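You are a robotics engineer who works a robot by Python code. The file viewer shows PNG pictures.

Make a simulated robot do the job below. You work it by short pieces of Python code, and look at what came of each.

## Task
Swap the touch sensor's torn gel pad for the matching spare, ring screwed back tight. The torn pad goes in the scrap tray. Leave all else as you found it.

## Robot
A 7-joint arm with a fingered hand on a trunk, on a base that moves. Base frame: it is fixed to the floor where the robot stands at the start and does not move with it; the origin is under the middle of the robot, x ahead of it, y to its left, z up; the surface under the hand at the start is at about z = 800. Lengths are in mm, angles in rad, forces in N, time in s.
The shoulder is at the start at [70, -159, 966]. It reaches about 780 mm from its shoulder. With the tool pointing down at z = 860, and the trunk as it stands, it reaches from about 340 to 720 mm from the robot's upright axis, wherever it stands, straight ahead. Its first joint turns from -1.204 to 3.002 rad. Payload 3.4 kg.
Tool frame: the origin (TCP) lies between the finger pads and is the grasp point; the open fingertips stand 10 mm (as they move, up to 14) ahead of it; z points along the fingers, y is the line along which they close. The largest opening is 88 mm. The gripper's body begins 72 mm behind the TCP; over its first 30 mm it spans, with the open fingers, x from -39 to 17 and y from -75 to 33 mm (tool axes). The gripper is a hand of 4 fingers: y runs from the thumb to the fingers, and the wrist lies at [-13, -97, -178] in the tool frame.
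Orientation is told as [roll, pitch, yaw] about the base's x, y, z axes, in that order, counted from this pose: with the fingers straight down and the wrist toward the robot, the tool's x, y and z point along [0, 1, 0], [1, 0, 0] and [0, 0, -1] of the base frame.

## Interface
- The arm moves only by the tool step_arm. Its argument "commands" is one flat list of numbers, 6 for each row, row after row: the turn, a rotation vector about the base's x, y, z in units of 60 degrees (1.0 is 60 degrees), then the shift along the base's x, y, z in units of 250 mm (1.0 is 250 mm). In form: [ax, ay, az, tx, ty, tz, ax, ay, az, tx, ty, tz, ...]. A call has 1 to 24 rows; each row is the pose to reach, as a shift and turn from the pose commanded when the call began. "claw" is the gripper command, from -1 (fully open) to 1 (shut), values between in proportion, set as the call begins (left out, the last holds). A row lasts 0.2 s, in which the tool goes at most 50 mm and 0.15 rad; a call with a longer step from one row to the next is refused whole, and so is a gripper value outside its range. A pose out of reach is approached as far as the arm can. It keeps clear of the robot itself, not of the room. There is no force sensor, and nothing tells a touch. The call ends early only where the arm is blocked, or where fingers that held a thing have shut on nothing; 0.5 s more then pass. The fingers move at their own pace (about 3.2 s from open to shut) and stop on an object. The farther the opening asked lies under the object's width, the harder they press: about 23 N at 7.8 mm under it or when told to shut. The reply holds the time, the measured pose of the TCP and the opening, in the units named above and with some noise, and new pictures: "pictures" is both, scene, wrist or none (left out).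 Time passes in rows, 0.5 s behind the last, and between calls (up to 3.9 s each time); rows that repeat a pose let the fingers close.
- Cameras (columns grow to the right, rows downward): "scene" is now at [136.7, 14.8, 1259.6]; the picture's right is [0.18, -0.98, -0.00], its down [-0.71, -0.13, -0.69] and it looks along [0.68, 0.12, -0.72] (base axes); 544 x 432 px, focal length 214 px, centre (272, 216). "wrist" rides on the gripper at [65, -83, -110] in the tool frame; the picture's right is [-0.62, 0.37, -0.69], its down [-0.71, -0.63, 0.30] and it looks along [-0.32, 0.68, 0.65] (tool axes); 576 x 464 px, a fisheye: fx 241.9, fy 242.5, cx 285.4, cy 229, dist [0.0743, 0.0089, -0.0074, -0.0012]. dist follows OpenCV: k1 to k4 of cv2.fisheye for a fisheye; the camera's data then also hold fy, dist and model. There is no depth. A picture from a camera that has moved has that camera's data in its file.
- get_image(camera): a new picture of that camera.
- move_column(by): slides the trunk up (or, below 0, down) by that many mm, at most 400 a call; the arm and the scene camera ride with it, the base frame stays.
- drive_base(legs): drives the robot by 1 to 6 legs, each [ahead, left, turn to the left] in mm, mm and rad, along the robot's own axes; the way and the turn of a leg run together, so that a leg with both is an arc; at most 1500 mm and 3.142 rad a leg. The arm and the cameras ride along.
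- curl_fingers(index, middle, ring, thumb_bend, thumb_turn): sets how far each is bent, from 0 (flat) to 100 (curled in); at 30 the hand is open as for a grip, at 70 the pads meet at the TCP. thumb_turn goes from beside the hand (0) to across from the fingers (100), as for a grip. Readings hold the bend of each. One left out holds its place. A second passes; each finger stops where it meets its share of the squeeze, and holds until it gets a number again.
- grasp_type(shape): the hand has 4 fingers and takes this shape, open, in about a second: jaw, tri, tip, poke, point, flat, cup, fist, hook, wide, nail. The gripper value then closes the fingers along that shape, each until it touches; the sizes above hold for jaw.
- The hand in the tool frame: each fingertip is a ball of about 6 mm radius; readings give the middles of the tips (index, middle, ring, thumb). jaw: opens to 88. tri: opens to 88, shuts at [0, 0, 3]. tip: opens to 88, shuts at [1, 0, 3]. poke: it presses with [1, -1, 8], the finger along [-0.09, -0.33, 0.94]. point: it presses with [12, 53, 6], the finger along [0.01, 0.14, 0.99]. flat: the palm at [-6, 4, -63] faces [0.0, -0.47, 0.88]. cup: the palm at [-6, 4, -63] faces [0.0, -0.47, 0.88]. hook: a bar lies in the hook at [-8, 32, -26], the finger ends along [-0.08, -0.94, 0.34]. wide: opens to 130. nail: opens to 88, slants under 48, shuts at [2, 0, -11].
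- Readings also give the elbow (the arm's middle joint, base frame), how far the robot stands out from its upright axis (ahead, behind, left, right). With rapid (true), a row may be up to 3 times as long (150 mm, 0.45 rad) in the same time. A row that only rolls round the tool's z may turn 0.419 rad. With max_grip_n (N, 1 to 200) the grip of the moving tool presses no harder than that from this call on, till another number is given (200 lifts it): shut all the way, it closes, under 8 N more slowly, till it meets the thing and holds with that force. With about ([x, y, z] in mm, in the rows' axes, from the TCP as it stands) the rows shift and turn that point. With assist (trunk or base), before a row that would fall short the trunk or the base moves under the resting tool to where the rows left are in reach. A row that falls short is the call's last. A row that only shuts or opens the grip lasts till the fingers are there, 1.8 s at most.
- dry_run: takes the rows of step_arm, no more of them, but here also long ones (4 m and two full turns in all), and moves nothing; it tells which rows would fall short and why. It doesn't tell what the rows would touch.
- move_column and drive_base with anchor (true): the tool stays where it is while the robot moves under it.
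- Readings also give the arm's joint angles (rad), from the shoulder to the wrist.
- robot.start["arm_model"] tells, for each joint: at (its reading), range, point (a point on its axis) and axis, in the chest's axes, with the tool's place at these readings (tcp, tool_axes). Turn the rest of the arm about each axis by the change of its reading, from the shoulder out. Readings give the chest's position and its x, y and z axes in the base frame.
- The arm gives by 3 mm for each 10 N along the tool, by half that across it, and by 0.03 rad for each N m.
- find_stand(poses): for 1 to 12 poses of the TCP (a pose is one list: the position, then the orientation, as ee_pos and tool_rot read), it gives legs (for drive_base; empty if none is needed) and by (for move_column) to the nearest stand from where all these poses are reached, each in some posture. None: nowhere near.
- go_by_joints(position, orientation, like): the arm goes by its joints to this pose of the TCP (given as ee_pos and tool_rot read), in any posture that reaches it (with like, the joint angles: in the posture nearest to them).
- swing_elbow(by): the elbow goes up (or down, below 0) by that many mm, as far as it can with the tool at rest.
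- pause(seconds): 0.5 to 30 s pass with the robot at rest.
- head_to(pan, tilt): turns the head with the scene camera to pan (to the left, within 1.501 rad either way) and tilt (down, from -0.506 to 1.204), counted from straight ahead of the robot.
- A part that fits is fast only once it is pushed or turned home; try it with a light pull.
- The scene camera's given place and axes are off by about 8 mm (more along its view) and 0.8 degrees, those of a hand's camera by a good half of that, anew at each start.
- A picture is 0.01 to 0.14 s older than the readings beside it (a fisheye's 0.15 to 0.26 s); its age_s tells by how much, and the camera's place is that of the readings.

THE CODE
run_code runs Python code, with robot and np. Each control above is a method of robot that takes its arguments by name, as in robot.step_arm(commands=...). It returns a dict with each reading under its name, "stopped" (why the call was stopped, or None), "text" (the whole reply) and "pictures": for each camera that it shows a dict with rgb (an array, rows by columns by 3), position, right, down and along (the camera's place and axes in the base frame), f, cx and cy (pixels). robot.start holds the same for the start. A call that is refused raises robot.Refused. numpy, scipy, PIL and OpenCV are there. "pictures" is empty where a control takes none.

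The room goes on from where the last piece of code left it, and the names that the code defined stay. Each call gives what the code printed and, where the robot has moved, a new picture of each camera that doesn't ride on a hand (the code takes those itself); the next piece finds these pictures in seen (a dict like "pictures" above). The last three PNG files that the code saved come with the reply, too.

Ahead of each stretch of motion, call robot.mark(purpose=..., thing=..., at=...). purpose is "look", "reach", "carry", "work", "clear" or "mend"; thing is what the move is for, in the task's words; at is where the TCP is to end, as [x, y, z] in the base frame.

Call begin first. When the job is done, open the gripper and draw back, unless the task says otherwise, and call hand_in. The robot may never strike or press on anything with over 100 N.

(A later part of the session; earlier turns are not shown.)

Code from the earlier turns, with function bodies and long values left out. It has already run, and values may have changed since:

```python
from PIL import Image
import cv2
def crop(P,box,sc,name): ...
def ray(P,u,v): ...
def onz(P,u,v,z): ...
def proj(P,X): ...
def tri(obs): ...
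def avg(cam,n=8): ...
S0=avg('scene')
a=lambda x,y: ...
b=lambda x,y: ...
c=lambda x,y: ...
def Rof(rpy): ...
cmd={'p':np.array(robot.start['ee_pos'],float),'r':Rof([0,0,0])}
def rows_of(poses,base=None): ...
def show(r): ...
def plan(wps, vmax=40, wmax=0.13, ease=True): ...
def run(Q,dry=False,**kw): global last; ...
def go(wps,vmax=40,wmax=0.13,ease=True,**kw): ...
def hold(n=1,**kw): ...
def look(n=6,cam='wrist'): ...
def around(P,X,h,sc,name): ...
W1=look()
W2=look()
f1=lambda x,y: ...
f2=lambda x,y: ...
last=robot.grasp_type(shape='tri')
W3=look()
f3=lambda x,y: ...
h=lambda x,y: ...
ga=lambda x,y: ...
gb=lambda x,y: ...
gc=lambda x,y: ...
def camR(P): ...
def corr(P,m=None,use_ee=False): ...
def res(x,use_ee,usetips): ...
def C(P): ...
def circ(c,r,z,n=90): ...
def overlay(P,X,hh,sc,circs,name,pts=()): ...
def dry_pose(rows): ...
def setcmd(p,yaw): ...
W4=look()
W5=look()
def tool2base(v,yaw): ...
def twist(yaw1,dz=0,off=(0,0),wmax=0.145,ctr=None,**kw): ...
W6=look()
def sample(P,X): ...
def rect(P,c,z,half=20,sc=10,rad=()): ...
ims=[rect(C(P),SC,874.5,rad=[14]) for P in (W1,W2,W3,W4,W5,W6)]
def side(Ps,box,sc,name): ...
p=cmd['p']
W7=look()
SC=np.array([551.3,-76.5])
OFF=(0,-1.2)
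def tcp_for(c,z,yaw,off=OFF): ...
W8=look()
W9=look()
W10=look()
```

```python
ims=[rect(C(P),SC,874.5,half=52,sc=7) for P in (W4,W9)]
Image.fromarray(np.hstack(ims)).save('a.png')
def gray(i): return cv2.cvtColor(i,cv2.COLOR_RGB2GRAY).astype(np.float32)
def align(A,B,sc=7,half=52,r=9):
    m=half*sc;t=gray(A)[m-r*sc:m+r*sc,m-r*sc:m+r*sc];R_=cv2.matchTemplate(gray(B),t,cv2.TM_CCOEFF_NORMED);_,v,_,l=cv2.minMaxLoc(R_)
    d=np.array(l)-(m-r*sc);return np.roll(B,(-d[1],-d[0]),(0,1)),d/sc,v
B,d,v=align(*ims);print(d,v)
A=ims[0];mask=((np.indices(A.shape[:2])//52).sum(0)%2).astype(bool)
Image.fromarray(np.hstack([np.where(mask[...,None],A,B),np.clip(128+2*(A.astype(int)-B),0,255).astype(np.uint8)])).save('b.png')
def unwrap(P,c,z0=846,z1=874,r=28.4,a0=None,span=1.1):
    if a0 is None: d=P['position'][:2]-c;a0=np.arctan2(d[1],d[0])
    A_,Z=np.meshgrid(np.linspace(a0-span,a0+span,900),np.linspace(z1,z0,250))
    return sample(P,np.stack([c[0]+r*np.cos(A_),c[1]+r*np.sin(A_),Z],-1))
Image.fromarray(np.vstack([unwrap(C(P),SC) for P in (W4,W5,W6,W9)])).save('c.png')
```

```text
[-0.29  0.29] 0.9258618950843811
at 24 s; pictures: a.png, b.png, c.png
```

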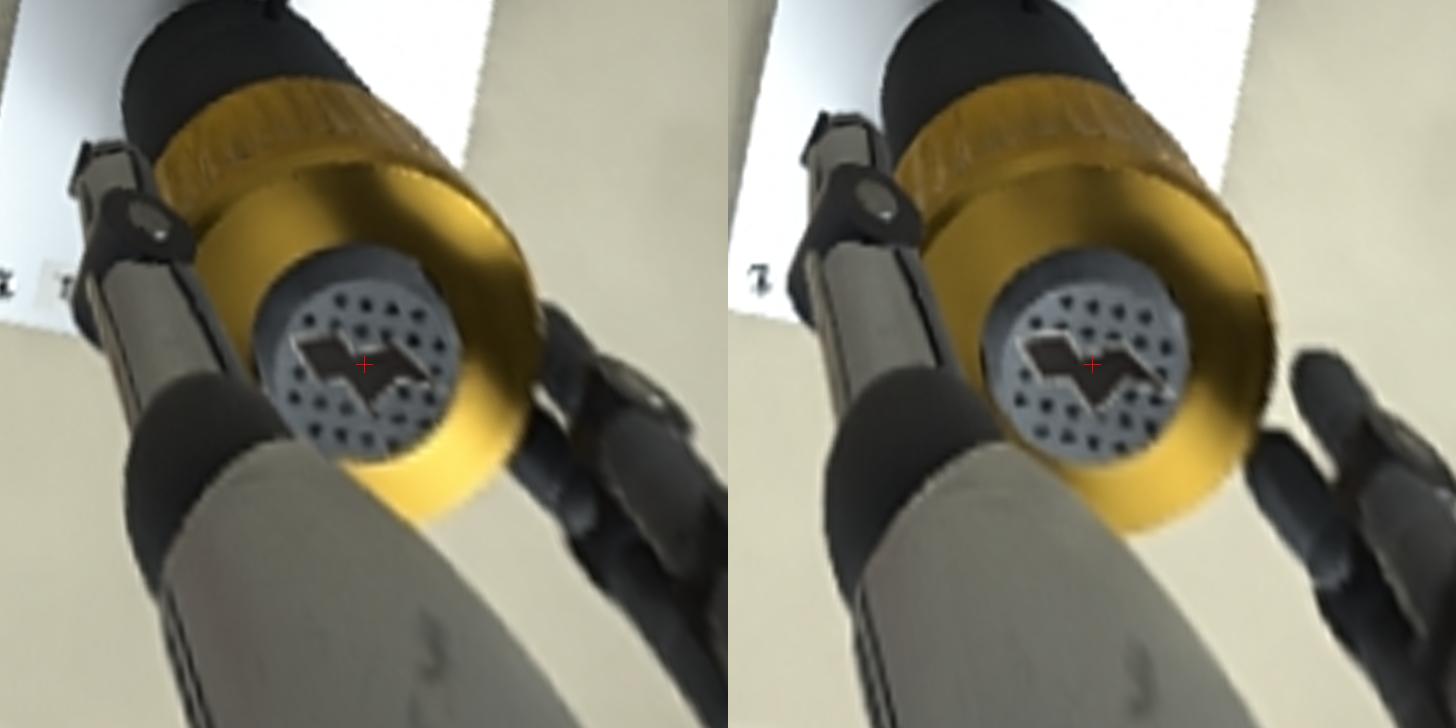

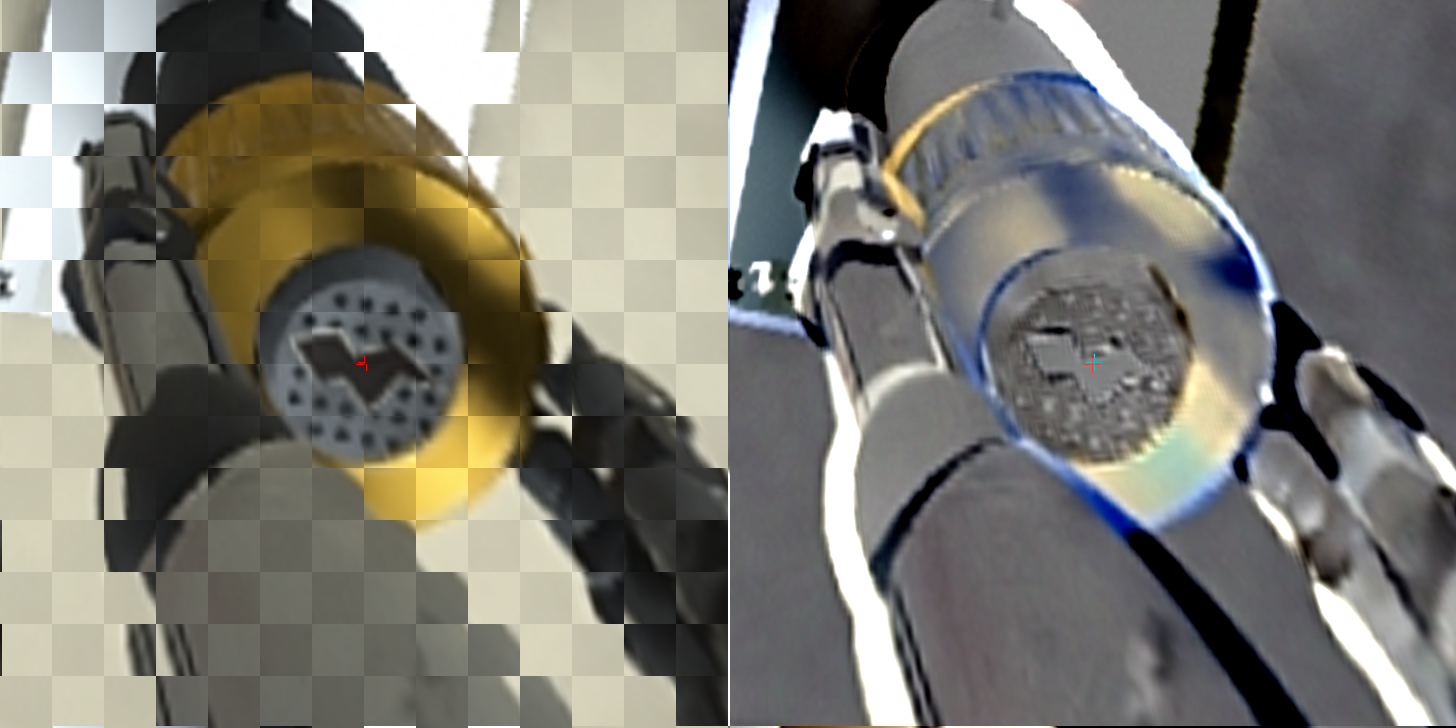

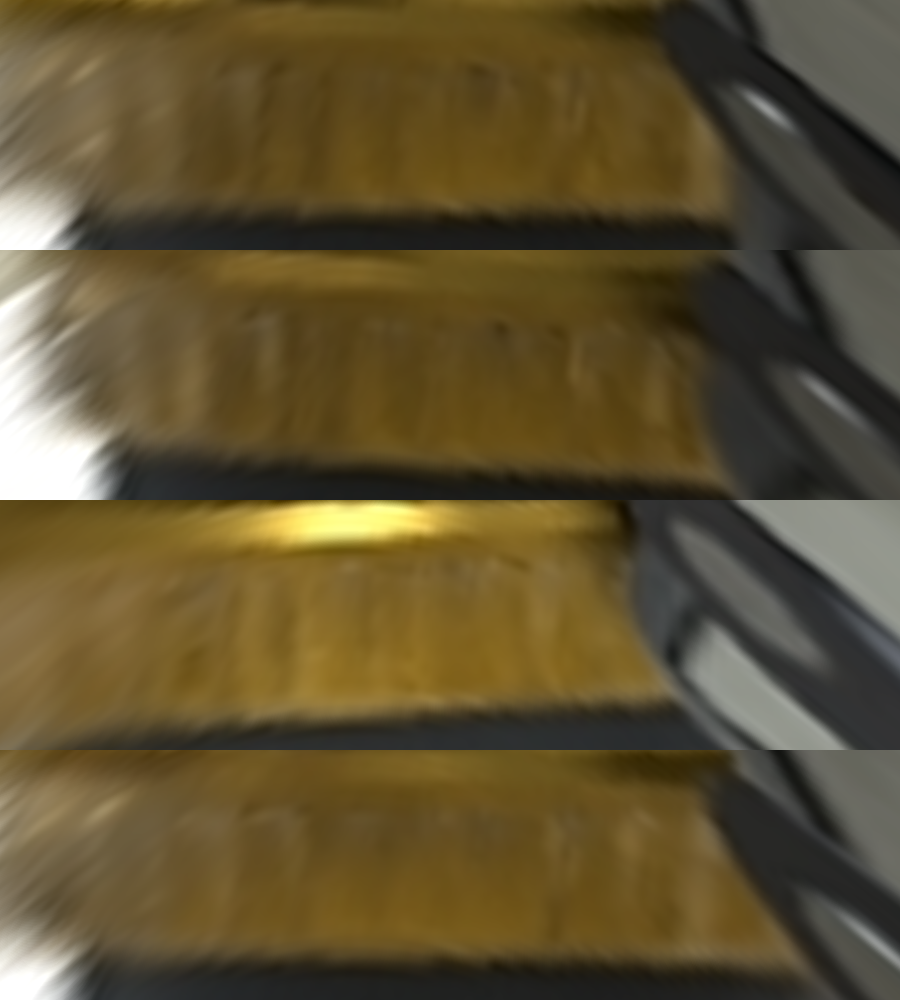

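```python
T0=gray(rect(C(W3),[551,-77.0],874.5,half=20,sc=10))[110:290,110:290]
def padctr(P,T=None):
    T=T0 if T is None else T
    R_=cv2.matchTemplate(gray(rect(P,SC,874.5,half=20,sc=10)),T,cv2.TM_CCOEFF_NORMED);_,v,_,l=cv2.minMaxLoc(R_)
    return SC-np.array([l[1]-110,l[0]-110])/10,v
def edgez(P,c):
    U=unwrap(P,c,z0=840,z1=865,span=0.5).astype(float);y=(U[...,0]-U[...,2]);zs=np.linspace(865,840,250);out=[]
    for k in range(0,900,100):
        pr=y[:,k:k+100].mean(1);hi=np.median(pr[30:70]);lo=np.median(pr[-30:]);i=np.where(pr>(hi+lo)/2)[0].max();out.append(zs[i])
    return np.round(np.mean(out),2),np.round(out,1)
def ringz(P):
    c_,v=padctr(C(P));return c_,round(v,2),edgez(C(P),c_)
for P in (W4,W5,W6,W7,W8,W9,W10): print(ringz(P))
twist(0.6,dz=3.0,off=OFF)
W11=look();print(ringz(W11))
side([W10,W11],(185,205,325,335),5,'b.png')
```

```text
(array([550.6, -76.9]), 0.95, (np.float64(848.62), array([848.8, 848.6, 848.7, 848.6, 848.5, 848.6, 848.7, 848.6, 848.2])))
(array([550.9, -75.4]), 0.92, (np.float64(849.57), array([849.8, 849.6, 849.7, 849.5, 849.4, 849.5, 849.5, 849.4, 849.4])))
(array([553.2, -75.4]), 0.96, (np.float64(847.28), array([847.5, 847.4, 847.2, 847.2, 847.3, 847.4, 847.4, 847.3, 846.6])))
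(array([553.5, -75.4]), 0.95, (np.float64(847.11), array([847.2, 847.2, 847.3, 847.2, 847.2, 847.1, 847.2, 846.9, 846.4])))
(array([552.3, -76. ]), 0.95, (np.float64(847.65), array([847.7, 847.7, 847.8, 847.7, 847.6, 847.5, 847.5, 847.6, 847.5])))
(array([550.4, -76.6]), 0.94, (np.float64(848.98), array([848.9, 848.9, 848.9, 848.9, 849. , 848.9, 849.1, 849. , 848.9])))
(array([550.2, -76.4]), 0.93, (np.float64(848.69), array([848.6, 848.8, 848.7, 848.9, 848.8, 848.8, 848.8, 848.6, 847.9])))
{'stopped': None, 't': 29.0, 'ee_pos': [551.7, -76.0, 866.6], 'tool_rot': [-0.002, 0.005, 0.601], 'width': 45.8, 'bend': [49.0, 49.0, 100.0, 50.0, 99.0], 'fingertips': [[7.6, 29.1, 3.5], [-7.9, 29.3, 3.2], [-21.1, -3.3, -54.8], [0.8, -34.2, 2.9]], 'joint angles': [2.32, 0.677, 0.824, 1.728, 1.957, 0.67, -2.897]}
(array([552.2, -77. ]), 0.94, (np.float64(848.15), array([848.1, 848.3, 848.1, 848.3, 848.2, 848.2, 848.3, 848. , 847.6])))
at 29 s; pictures: scene, b.png
```

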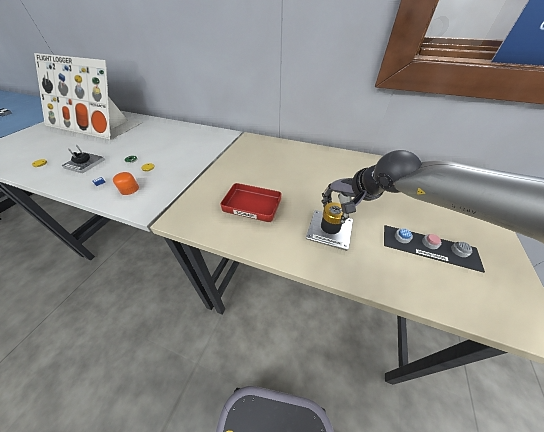

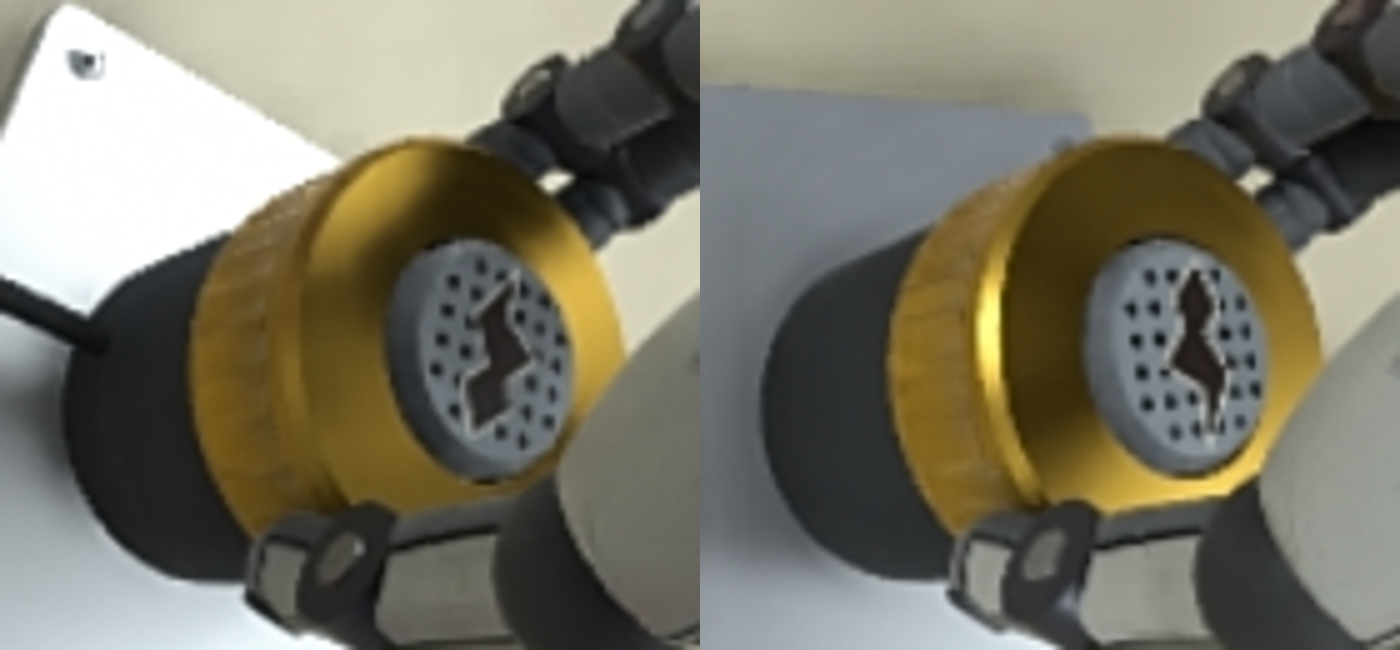

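```python
def regrip(z,yaw_to,op=-0.65):
    run(np.array([tcp_for(SC,z,cmd['yaw'])]*3),claw=op)
    assert last['width']>62
    A=look()
    twist(yaw_to,off=OFF)
    B=look()
    hold(1,claw=1)
    return A,B,look()
W12,W13,W14=regrip(866.5,-2.1)
twist(0.6,dz=3.5,off=OFF)
W15=look()
for P in (W12,W13,W14,W15): print(ringz(P))
side([W7,W11,W15],(195,215,315,325),5,'b.png')
side([W5,W10,W14],(195,215,315,325),5,'a.png')
```

```text
{'stopped': None, 't': 30.2, 'ee_pos': [553.0, -77.5, 866.9], 'tool_rot': [0.002, 0.004, 0.595], 'width': 76.1, 'bend': [36.0, 37.0, 97.0, 35.0, 98.0], 'fingertips': [[7.2, 43.3, 2.9], [-8.2, 42.0, 4.3], [-20.8, -5.4, -49.5], [-0.4, -44.3, 3.5]], 'joint angles': [2.314, 0.682, 0.826, 1.721, 1.96, 0.675, -2.904]}
{'stopped': None, 't': 35.5, 'ee_pos': [550.6, -79.4, 866.7], 'tool_rot': [0.001, 0.005, -2.101], 'width': 74.5, 'bend': [37.0, 37.0, 95.0, 36.0, 98.0], 'fingertips': [[6.9, 42.1, 2.8], [-8.2, 42.0, 4.3], [-21.4, -6.1, -46.7], [0.4, -43.1, 2.6]], 'joint angles': [2.112, -0.166, 0.415, 0.789, 2.491, 1.869, -0.632]}
{'stopped': None, 't': 37.8, 'ee_pos': [550.5, -79.9, 866.5], 'tool_rot': [0.001, 0.005, -2.101], 'width': 50.5, 'bend': [50.0, 50.0, 99.0, 45.0, 99.0], 'fingertips': [[7.0, 28.0, 3.0], [-7.5, 26.5, 2.0], [-20.8, -6.0, -52.1], [0.7, -34.4, 3.2]], 'joint angles': [2.114, -0.166, 0.415, 0.792, 2.491, 1.868, -0.63]}
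{'stopped': None, 't': 42.5, 'ee_pos': [551.7, -74.0, 868.1], 'tool_rot': [0.002, -0.001, 0.606], 'width': 49.8, 'bend': [49.0, 48.0, 100.0, 46.0, 100.0], 'fingertips': [[7.5, 27.5, 3.8], [-6.5, 29.1, 4.3], [-21.4, -4.2, -55.2], [-1.2, -34.0, 3.3]], 'joint angles': [2.321, 0.679, 0.824, 1.726, 1.965, 0.667, -2.906]}
(array([553.8, -75. ]), 0.95, (np.float64(848.22), array([848. , 848.2, 848.2, 848.2, 848.2, 848.3, 848. , 848.3, 848.3])))
(array([550.4, -77.4]), 0.95, (np.float64(850.08), array([850.1, 850.1, 850.1, 850.2, 850. , 850.1, 850. , 850. , 849.8])))
(array([550.6, -77. ]), 0.93, (np.float64(849.98), array([850.2, 850.2, 850.1, 850. , 850. , 850. , 849.9, 849.8, 849.3])))
(array([552.9, -76. ]), 0.95, (np.float64(848.61), array([848.6, 848.7, 848.7, 848.7, 848.7, 848.7, 848.6, 848.5, 848. ])))
at 42 s; pictures: scene, b.png, a.png
```

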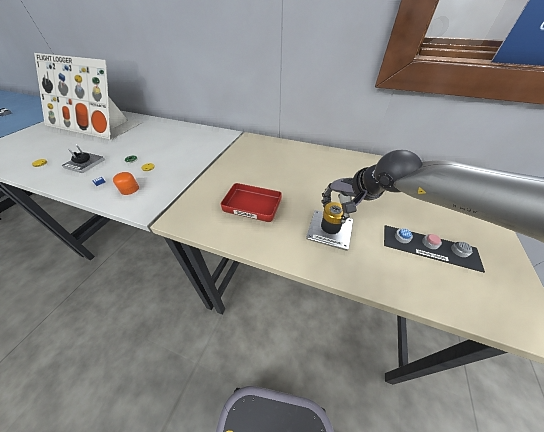

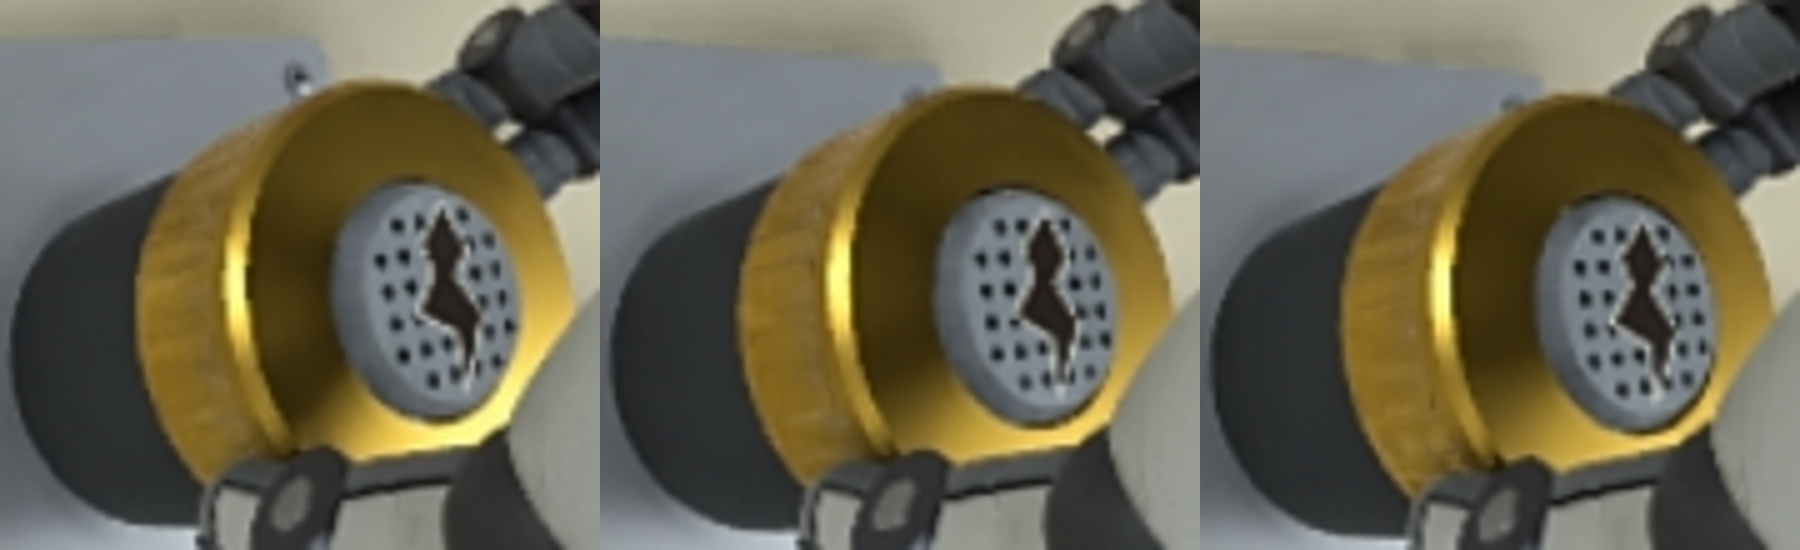

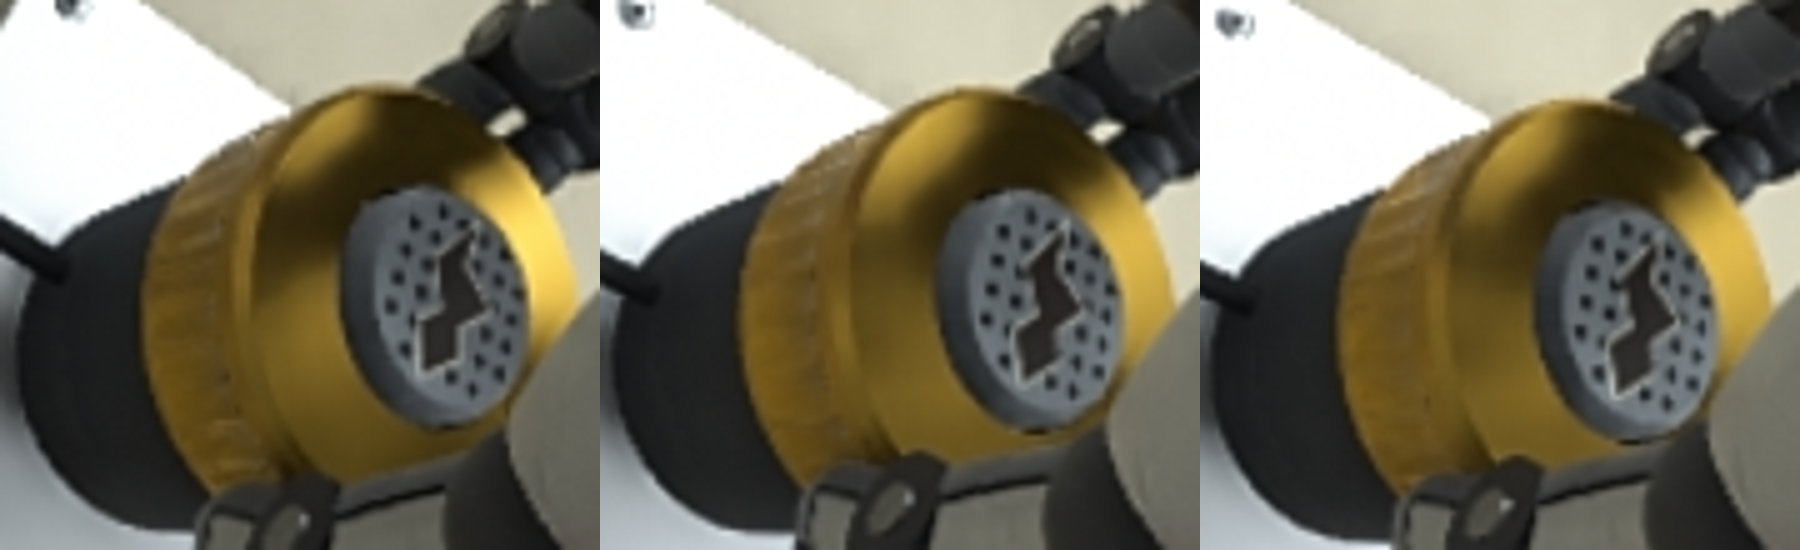

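```python
SC=np.array([551.5,-75.6])
W16,W17,W18=regrip(867,-2.1)
twist(0.6,dz=3.5,off=OFF)
W19=look()
for P in (W16,W17,W18,W19): print(ringz(P))
side([W11,W15,W19],(195,215,315,325),5,'b.png')
```

```text
{'stopped': None, 't': 44.4, 'ee_pos': [552.2, -76.8, 867.0], 'tool_rot': [0.003, -0.001, 0.601], 'width': 69.7, 'bend': [37.0, 37.0, 95.0, 39.0, 98.0], 'fingertips': [[7.4, 41.9, 3.2], [-6.2, 41.5, 2.5], [-20.8, -6.8, -47.1], [0.0, -43.3, 1.7]], 'joint angles': [2.318, 0.677, 0.824, 1.721, 1.962, 0.668, -2.902]}
{'stopped': None, 't': 49.3, 'ee_pos': [549.8, -78.1, 867.8], 'tool_rot': [0.0, 0.005, -2.103], 'width': 69.7, 'bend': [37.0, 37.0, 95.0, 39.0, 98.0], 'fingertips': [[7.4, 41.9, 3.2], [-6.2, 41.5, 2.5], [-20.8, -6.8, -47.1], [0.0, -43.3, 1.7]], 'joint angles': [2.115, -0.178, 0.393, 0.785, 2.513, 1.868, -0.642]}
{'stopped': None, 't': 51.2, 'ee_pos': [550.2, -77.9, 867.6], 'tool_rot': [0.0, 0.005, -2.101], 'width': 45.4, 'bend': [49.0, 49.0, 99.0, 52.0, 99.0], 'fingertips': [[8.2, 29.0, 2.9], [-7.6, 30.0, 3.0], [-20.8, -5.7, -50.9], [0.8, -34.1, 2.9]], 'joint angles': [2.115, -0.178, 0.393, 0.784, 2.513, 1.868, -0.642]}
{'stopped': None, 't': 55.9, 'ee_pos': [550.8, -74.4, 868.2], 'tool_rot': [-0.002, 0.004, 0.605], 'width': 44.5, 'bend': [48.0, 48.0, 100.0, 54.0, 100.0], 'fingertips': [[8.4, 29.8, 3.4], [-7.1, 31.0, 2.1], [-20.8, -3.7, -56.5], [-0.6, -33.8, 2.5]], 'joint angles': [2.311, 0.684, 0.843, 1.723, 1.953, 0.686, -2.901]}
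(array([552. , -75.3]), 0.95, (np.float64(849.53), array([849.5, 849.5, 849.4, 849.5, 849.5, 849.4, 849.5, 849.6, 849.5])))
(array([549.9, -76.7]), 0.93, (np.float64(850.63), array([850.7, 850.6, 850.7, 850.6, 850.5, 850.6, 850.7, 850.6, 850.3])))
(array([549.9, -76.7]), 0.95, (np.float64(850.7), array([850.8, 850.7, 850.9, 850.8, 850.7, 850.7, 850.7, 850.6, 850. ])))
(array([552. , -75.4]), 0.94, (np.float64(849.82), array([849.8, 849.7, 849.8, 849.8, 849.8, 850. , 849.9, 849.8, 849.4])))
at 56 s; pictures: scene, b.png
```

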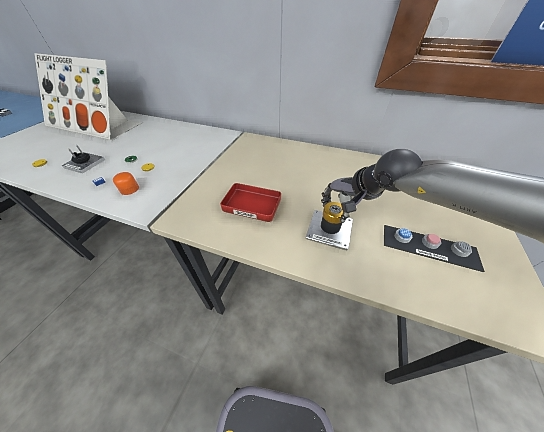

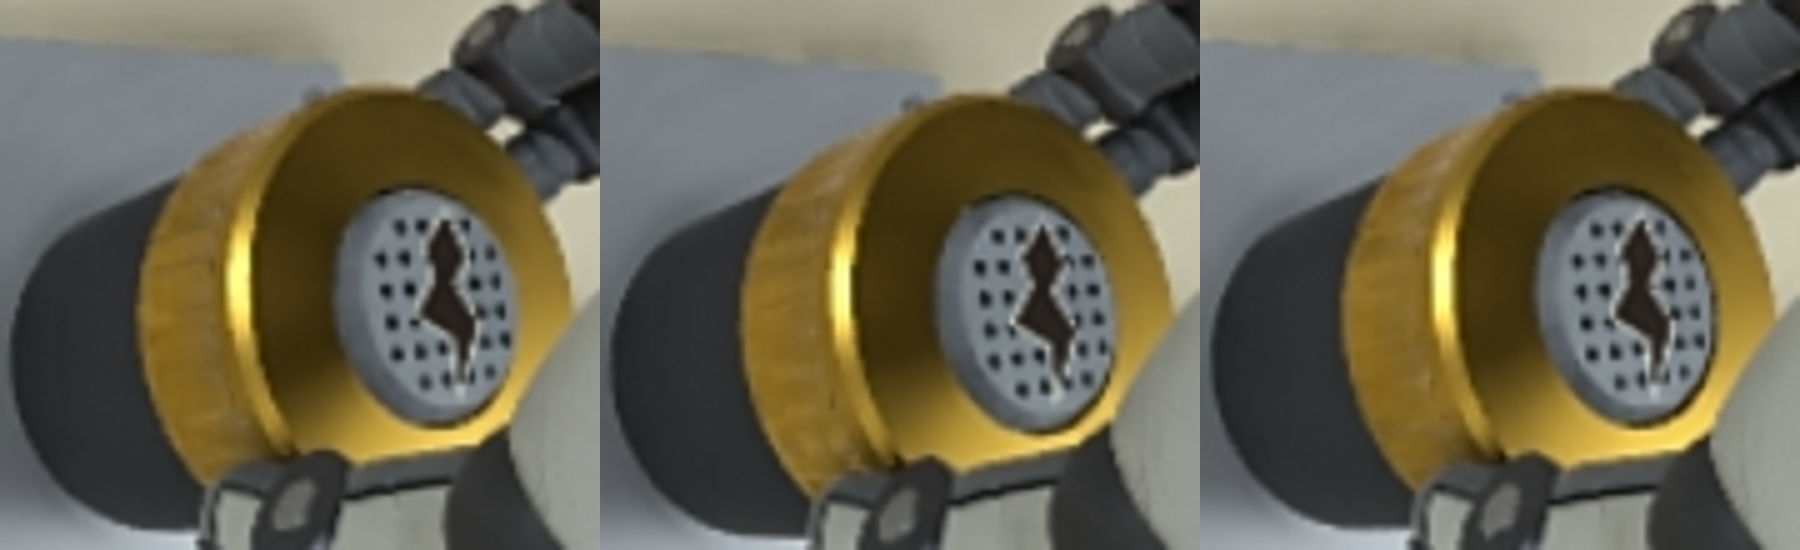

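```python
W20,W21,W22=regrip(867.7,-2.1)
twist(0.6,dz=3.5,off=OFF)
W23=look()
for P in (W20,W21,W22,W23): print(ringz(P))
side([W15,W19,W23],(195,215,315,325),5,'b.png')
```

```text
{'stopped': None, 't': 57.4, 'ee_pos': [551.9, -78.0, 867.7], 'tool_rot': [0.001, 0.0, 0.601], 'width': 72.7, 'bend': [37.0, 37.0, 96.0, 37.0, 98.0], 'fingertips': [[6.8, 42.0, 3.0], [-7.6, 42.1, 3.0], [-20.8, -5.8, -47.1], [0.8, -42.6, 2.1]], 'joint angles': [2.307, 0.686, 0.841, 1.719, 1.951, 0.684, -2.901]}
{'stopped': None, 't': 62.0, 'ee_pos': [551.1, -78.3, 867.1], 'tool_rot': [-0.002, 0.003, -2.1], 'width': 72.5, 'bend': [37.0, 37.0, 95.0, 37.0, 98.0], 'fingertips': [[6.8, 42.0, 3.0], [-7.6, 42.1, 3.0], [-21.6, -6.7, -46.0], [0.8, -42.6, 2.1]], 'joint angles': [2.101, -0.155, 0.452, 0.78, 2.457, 1.885, -0.621]}
{'stopped': None, 't': 64.1, 'ee_pos': [551.5, -78.3, 867.0], 'tool_rot': [-0.002, 0.005, -2.1], 'width': 48.8, 'bend': [49.0, 49.0, 99.0, 48.0, 99.0], 'fingertips': [[7.0, 28.6, 4.2], [-8.3, 28.5, 2.8], [-20.5, -5.3, -52.6], [-0.1, -34.3, 3.2]], 'joint angles': [2.101, -0.155, 0.452, 0.78, 2.457, 1.885, -0.623]}
{'stopped': None, 't': 68.8, 'ee_pos': [550.5, -73.3, 868.3], 'tool_rot': [0.002, 0.006, 0.603], 'width': 45.1, 'bend': [49.0, 48.0, 100.0, 51.0, 100.0], 'fingertips': [[7.0, 28.6, 4.2], [-7.3, 29.9, 3.5], [-20.1, -3.7, -55.0], [-0.8, -33.8, 1.6]], 'joint angles': [2.318, 0.679, 0.834, 1.723, 1.962, 0.681, -2.902]}
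(array([552.5, -76.9]), 0.95, (np.float64(849.5), array([849.5, 849.5, 849.6, 849.4, 849.5, 849.4, 849.4, 849.4, 849.5])))
(array([551.1, -76.4]), 0.93, (np.float64(851.78), array([851.7, 851.8, 851.7, 851.7, 851.8, 851.7, 851.7, 851.8, 851.7])))
(array([551.5, -76.7]), 0.93, (np.float64(851.75), array([851.8, 851.9, 851.7, 851.7, 851.7, 851.8, 851.8, 851.7, 851.2])))
(array([551.3, -74.9]), 0.94, (np.float64(850.44), array([850.3, 850.5, 850.3, 850.5, 850.6, 850.5, 850.4, 850.5, 850. ])))
at 69 s; pictures: scene, b.png
```

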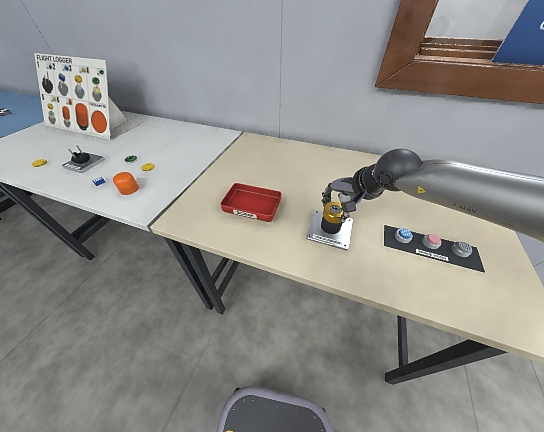

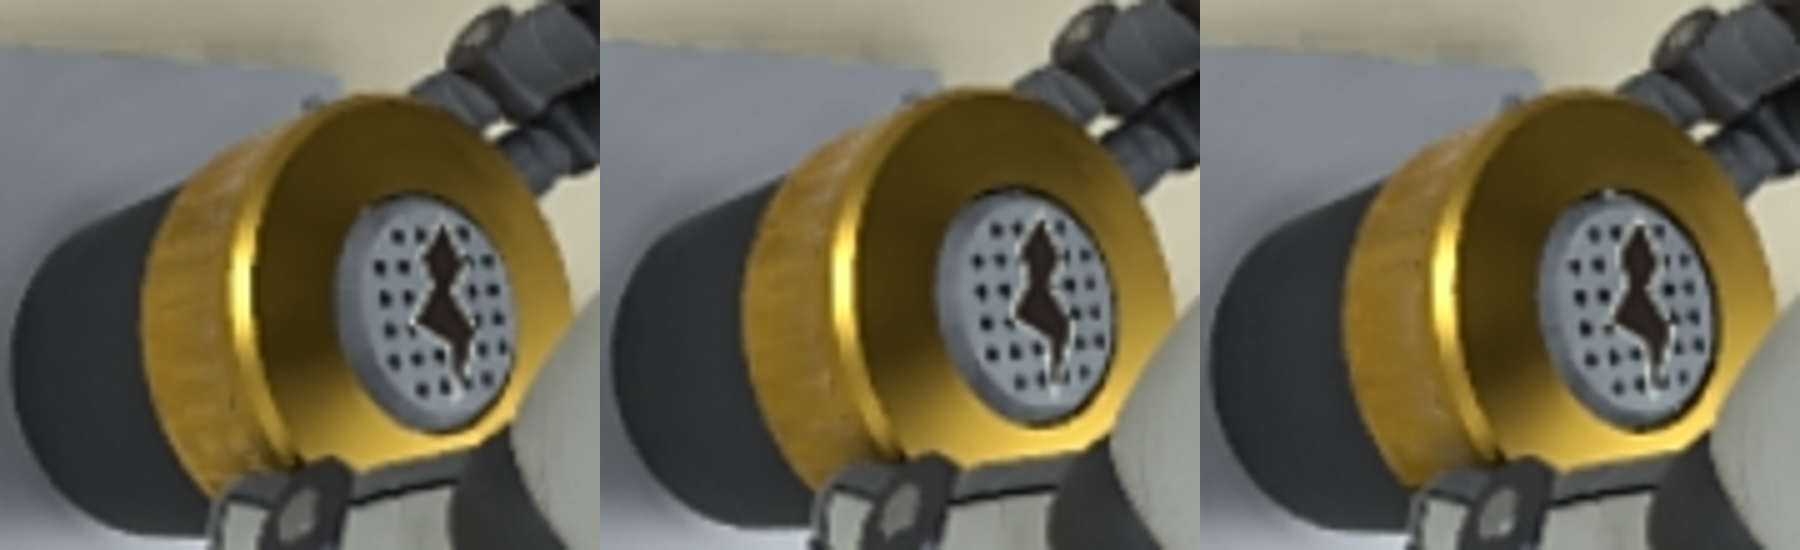

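```python
W24,W25,W26=regrip(868.4,-2.1)
twist(0.6,dz=3.5,off=OFF)
W27=look()
for P in (W24,W25,W26,W27): print(ringz(P))
side([W19,W23,W27],(195,215,315,325),5,'b.png')
```

```text
{'stopped': None, 't': 70.6, 'ee_pos': [551.3, -77.3, 868.6], 'tool_rot': [0.003, 0.005, 0.6], 'width': 72.2, 'bend': [37.0, 37.0, 95.0, 37.0, 98.0], 'fingertips': [[7.5, 42.2, 2.9], [-6.9, 41.9, 2.9], [-20.3, -6.0, -46.5], [0.1, -43.4, 2.1]], 'joint angles': [2.313, 0.679, 0.834, 1.716, 1.963, 0.684, -2.904]}
{'stopped': None, 't': 75.8, 'ee_pos': [550.9, -78.5, 867.8], 'tool_rot': [0.0, -0.001, -2.099], 'width': 71.4, 'bend': [37.0, 37.0, 95.0, 38.0, 98.0], 'fingertips': [[7.5, 42.2, 2.9], [-6.9, 41.9, 2.9], [-20.3, -6.0, -46.5], [0.1, -43.4, 2.1]], 'joint angles': [2.107, -0.169, 0.421, 0.775, 2.484, 1.883, -0.637]}
{'stopped': None, 't': 77.7, 'ee_pos': [550.1, -77.8, 868.6], 'tool_rot': [0.002, 0.001, -2.097], 'width': 48.4, 'bend': [49.0, 48.0, 99.0, 49.0, 99.0], 'fingertips': [[8.1, 29.1, 3.0], [-7.9, 30.0, 2.9], [-20.9, -5.6, -51.7], [0.0, -33.8, 3.2]], 'joint angles': [2.107, -0.169, 0.421, 0.775, 2.482, 1.881, -0.637]}
{'stopped': None, 't': 82.4, 'ee_pos': [551.2, -74.1, 869.2], 'tool_rot': [0.002, 0.001, 0.596], 'width': 44.7, 'bend': [49.0, 48.0, 100.0, 51.0, 100.0], 'fingertips': [[8.5, 29.0, 4.0], [-6.6, 29.6, 4.1], [-22.2, -3.9, -54.9], [-0.5, -33.1, 2.6]], 'joint angles': [2.323, 0.677, 0.831, 1.724, 1.958, 0.679, -2.89]}
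(array([552.3, -75.6]), 0.96, (np.float64(850.07), array([849.9, 850.1, 850.2, 850. , 850. , 850. , 850.1, 850. , 850. ])))
(array([551. , -77.1]), 0.93, (np.float64(852.36), array([852.3, 852.2, 852.3, 852.3, 852.3, 852.4, 852.4, 852.3, 852.3])))
(array([549. , -76.2]), 0.95, (np.float64(851.81), array([851.8, 851.9, 851.9, 851.9, 851.8, 851.9, 851.9, 851.6, 851.2])))
(array([552.2, -75.4]), 0.94, (np.float64(851.01), array([851.1, 851. , 851. , 850.9, 851. , 851.2, 851.1, 850.9, 850.5])))
at 82 s; pictures: scene, b.png
```

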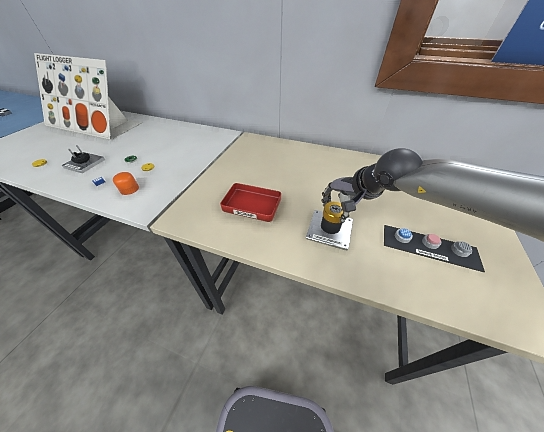

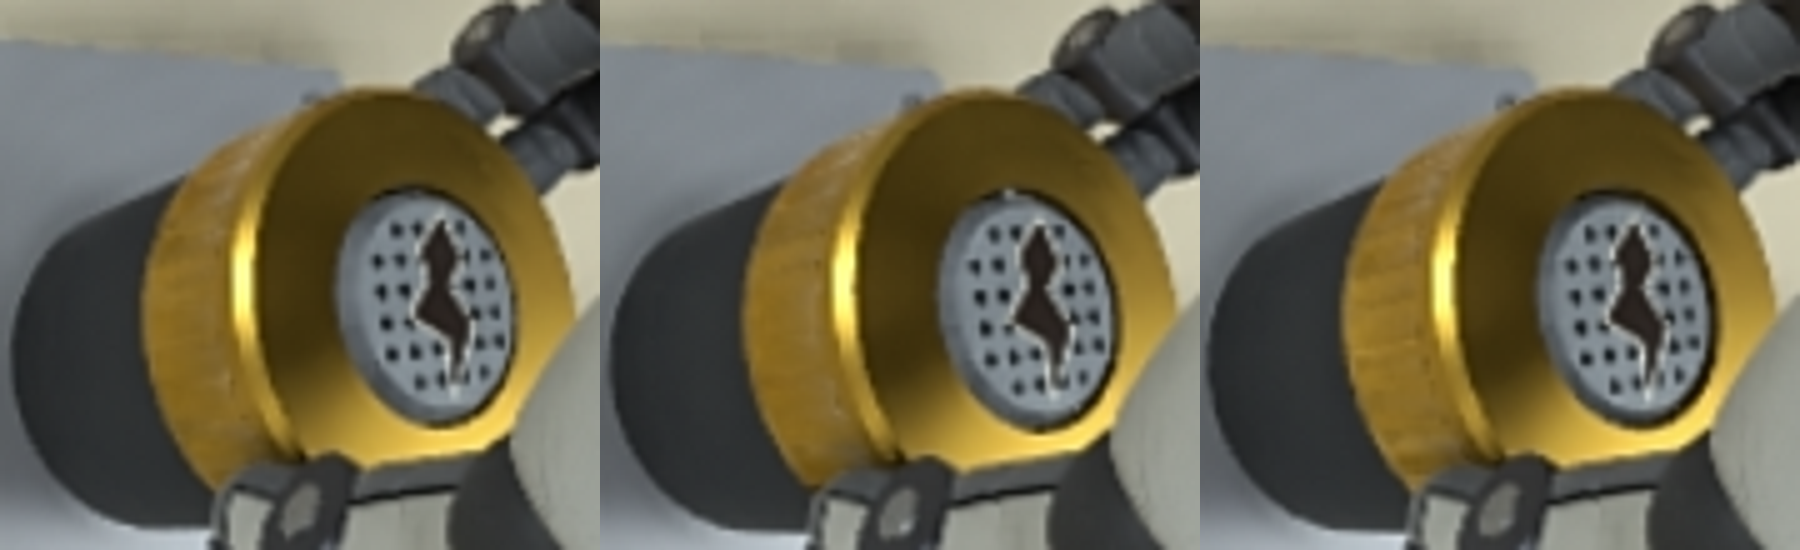

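```python
W28,W29,W30=regrip(869,-2.1)
twist(0.6,dz=4,off=OFF)
W31=look()
for P in (W28,W29,W30,W31): print(ringz(P))
side([W23,W27,W31],(195,215,315,325),5,'b.png')
```

```text
{'stopped': None, 't': 83.7, 'ee_pos': [551.3, -76.9, 869.7], 'tool_rot': [0.004, 0.001, 0.597], 'width': 73.5, 'bend': [36.0, 37.0, 95.0, 37.0, 98.0], 'fingertips': [[7.1, 42.9, 4.3], [-7.0, 42.1, 2.2], [-20.6, -6.1, -47.1], [-0.3, -42.4, 2.1]], 'joint angles': [2.318, 0.682, 0.834, 1.719, 1.962, 0.684, -2.901]}
{'stopped': None, 't': 88.2, 'ee_pos': [550.9, -76.9, 868.9], 'tool_rot': [0.0, 0.007, -2.099], 'width': 72.5, 'bend': [37.0, 37.0, 95.0, 38.0, 98.0], 'fingertips': [[7.8, 41.7, 3.0], [-7.0, 42.1, 2.2], [-20.6, -6.1, -47.1], [-0.3, -42.4, 2.1]], 'joint angles': [2.114, -0.164, 0.428, 0.792, 2.482, 1.873, -0.628]}
{'stopped': None, 't': 90.1, 'ee_pos': [550.1, -77.5, 868.9], 'tool_rot': [0.0, 0.007, -2.097], 'width': 46.0, 'bend': [48.0, 49.0, 99.0, 51.0, 100.0], 'fingertips': [[7.5, 29.7, 3.2], [-8.1, 30.1, 2.5], [-21.6, -5.9, -50.8], [0.1, -33.7, 3.3]], 'joint angles': [2.115, -0.164, 0.428, 0.791, 2.482, 1.873, -0.63]}
{'stopped': None, 't': 94.8, 'ee_pos': [551.5, -75.0, 869.5], 'tool_rot': [-0.003, 0.002, 0.599], 'width': 44.9, 'bend': [48.0, 48.0, 100.0, 54.0, 100.0], 'fingertips': [[8.5, 29.6, 2.8], [-6.3, 29.7, 4.0], [-20.6, -4.3, -55.5], [0.4, -32.4, 1.3]], 'joint angles': [2.327, 0.679, 0.826, 1.726, 1.958, 0.677, -2.896]}
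(array([552.6, -75.6]), 0.95, (np.float64(850.74), array([850.8, 850.5, 850.7, 850.7, 850.7, 850.7, 850.7, 850.7, 850.8])))
(array([551.2, -75.3]), 0.93, (np.float64(852.8), array([852.9, 853. , 852.9, 852.8, 852.9, 852.8, 852.9, 852.7, 852.7])))
(array([550.3, -76.9]), 0.93, (np.float64(852.8), array([853. , 852.9, 852.9, 852.9, 852.8, 852.8, 852.8, 852.8, 852.7])))
(array([551.7, -74.9]), 0.95, (np.float64(852.04), array([852.1, 851.9, 852.1, 852. , 852.1, 851.9, 852. , 851.9, 851.9])))
at 95 s; pictures: scene, b.png
```

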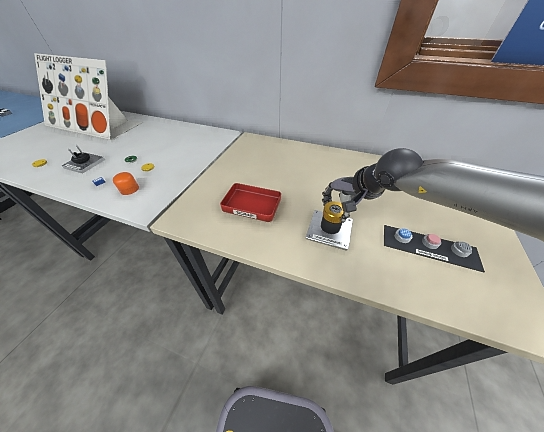

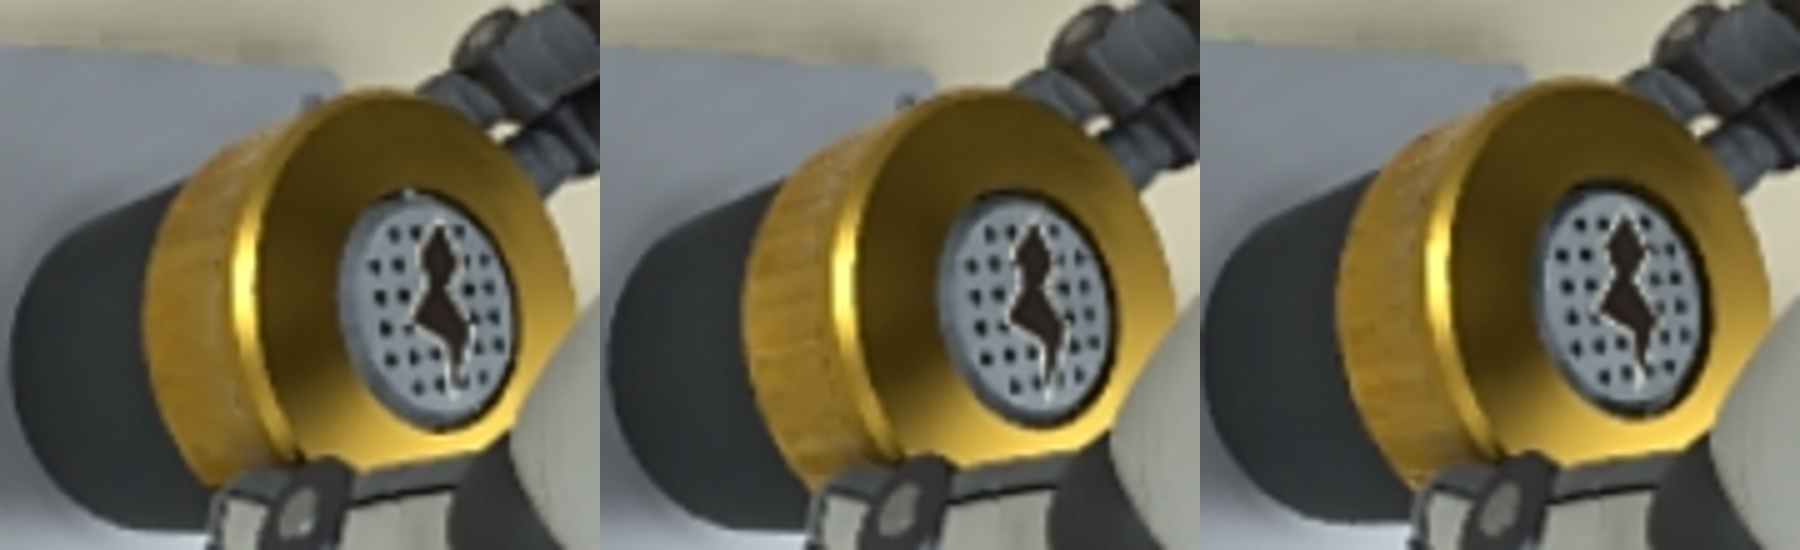

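```python
W32,W33,W34=regrip(869.6,-2.1)
twist(0.6,dz=4,off=OFF)
W35=look()
for P in (W32,W33,W34,W35): print(ringz(P))
side([W27,W31,W35],(195,215,315,325),5,'b.png')
```

```text
{'stopped': None, 't': 96.1, 'ee_pos': [551.5, -75.7, 869.7], 'tool_rot': [0.002, 0.002, 0.597], 'width': 72.7, 'bend': [36.0, 37.0, 96.0, 37.0, 98.0], 'fingertips': [[6.6, 43.1, 3.7], [-7.4, 42.3, 3.5], [-21.4, -6.1, -47.8], [0.0, -43.5, 1.8]], 'joint angles': [2.318, 0.679, 0.831, 1.717, 1.965, 0.681, -2.902]}
{'stopped': None, 't': 100.7, 'ee_pos': [550.1, -77.8, 869.4], 'tool_rot': [0.001, 0.004, -2.1], 'width': 71.7, 'bend': [37.0, 37.0, 95.0, 38.0, 98.0], 'fingertips': [[7.3, 42.5, 3.7], [-7.4, 42.3, 3.5], [-21.5, -5.6, -46.0], [-0.1, -43.5, 1.7]], 'joint angles': [2.115, -0.175, 0.401, 0.784, 2.503, 1.873, -0.639]}
{'stopped': None, 't': 102.8, 'ee_pos': [549.9, -77.3, 869.1], 'tool_rot': [0.001, 0.005, -2.102], 'width': 45.5, 'bend': [48.0, 48.0, 99.0, 51.0, 100.0], 'fingertips': [[8.1, 30.3, 2.9], [-7.3, 29.9, 3.7], [-20.8, -6.2, -51.2], [0.1, -33.1, 3.2]], 'joint angles': [2.115, -0.175, 0.403, 0.784, 2.505, 1.871, -0.637]}
{'stopped': None, 't': 107.4, 'ee_pos': [551.8, -76.7, 874.3], 'tool_rot': [0.004, 0.004, 0.601], 'width': 45.2, 'bend': [48.0, 48.0, 100.0, 52.0, 100.0], 'fingertips': [[6.0, 30.1, 3.3], [-7.3, 29.9, 3.7], [-21.0, -4.5, -55.3], [-0.2, -32.7, 1.7]], 'joint angles': [2.323, 0.679, 0.838, 1.712, 1.977, 0.693, -2.916]}
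(array([552.4, -74.9]), 0.95, (np.float64(851.49), array([851.5, 851.4, 851.4, 851.4, 851.5, 851.5, 851.4, 851.4, 851.5])))
(array([550.1, -76.3]), 0.94, (np.float64(853.36), array([853.7, 853.5, 853.5, 853.5, 853.3, 853.3, 853.4, 853.3, 853.2])))
(array([550.3, -76.5]), 0.94, (np.float64(853.64), array([853.8, 853.7, 853.7, 853.7, 853.6, 853.7, 853.8, 853.6, 853.6])))
(array([552.8, -76.3]), 0.91, (np.float64(856.27), array([857. , 856.9, 856.9, 856.7, 856.3, 856.1, 856. , 855.6, 855.2])))
at 107 s; pictures: scene, b.png
```

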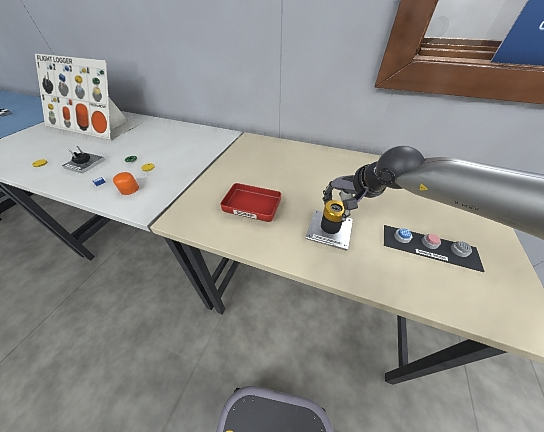

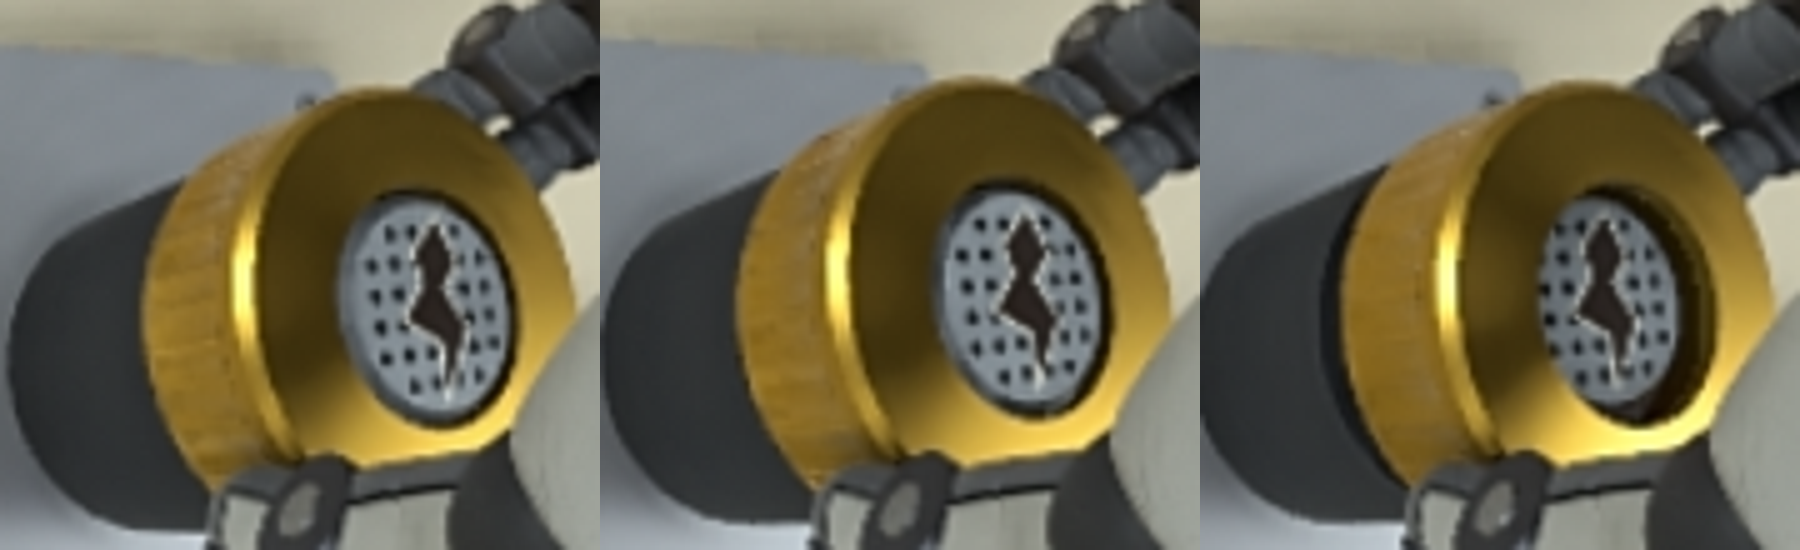

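```python
RP=np.array([545,-175.]);YAWT=-0.18
robot.mark(purpose='carry',thing='ring, to the table beside the sensor',at=[546,-175,818])
p=cmd['p'].copy()
go([[p[0],p[1],903,0.6]],vmax=10)
W36=look()
overlay(C(W36),[*SC,860],80,6,[(SC,12.5,874.5)],'a.png')
for q in [(443,405),(545,432),(563,385),(472,366)]: print(onz(S0,*h(*q),828))
```

```text
{'stopped': None, 't': 108.8, 'ee_pos': [551.7, -76.2, 903.8], 'tool_rot': [0.004, 0.006, 0.601], 'width': 45.2, 'bend': [48.0, 48.0, 100.0, 52.0, 100.0], 'fingertips': [[6.0, 30.1, 3.3], [-7.3, 29.9, 3.7], [-21.0, -4.5, -55.3], [-0.2, -32.7, 1.7]], 'joint angles': [2.365, 0.668, 0.86, 1.672, 2.049, 0.757, -2.96]}
a.png box [157, 203, 317, 363] scale 6
[571.98 246.28 828.  ]
[543.83  87.55 828.  ]
[648.54  77.73 828.  ]
[670.09 231.27 828.  ]
at 109 s; pictures: scene, a.png
```

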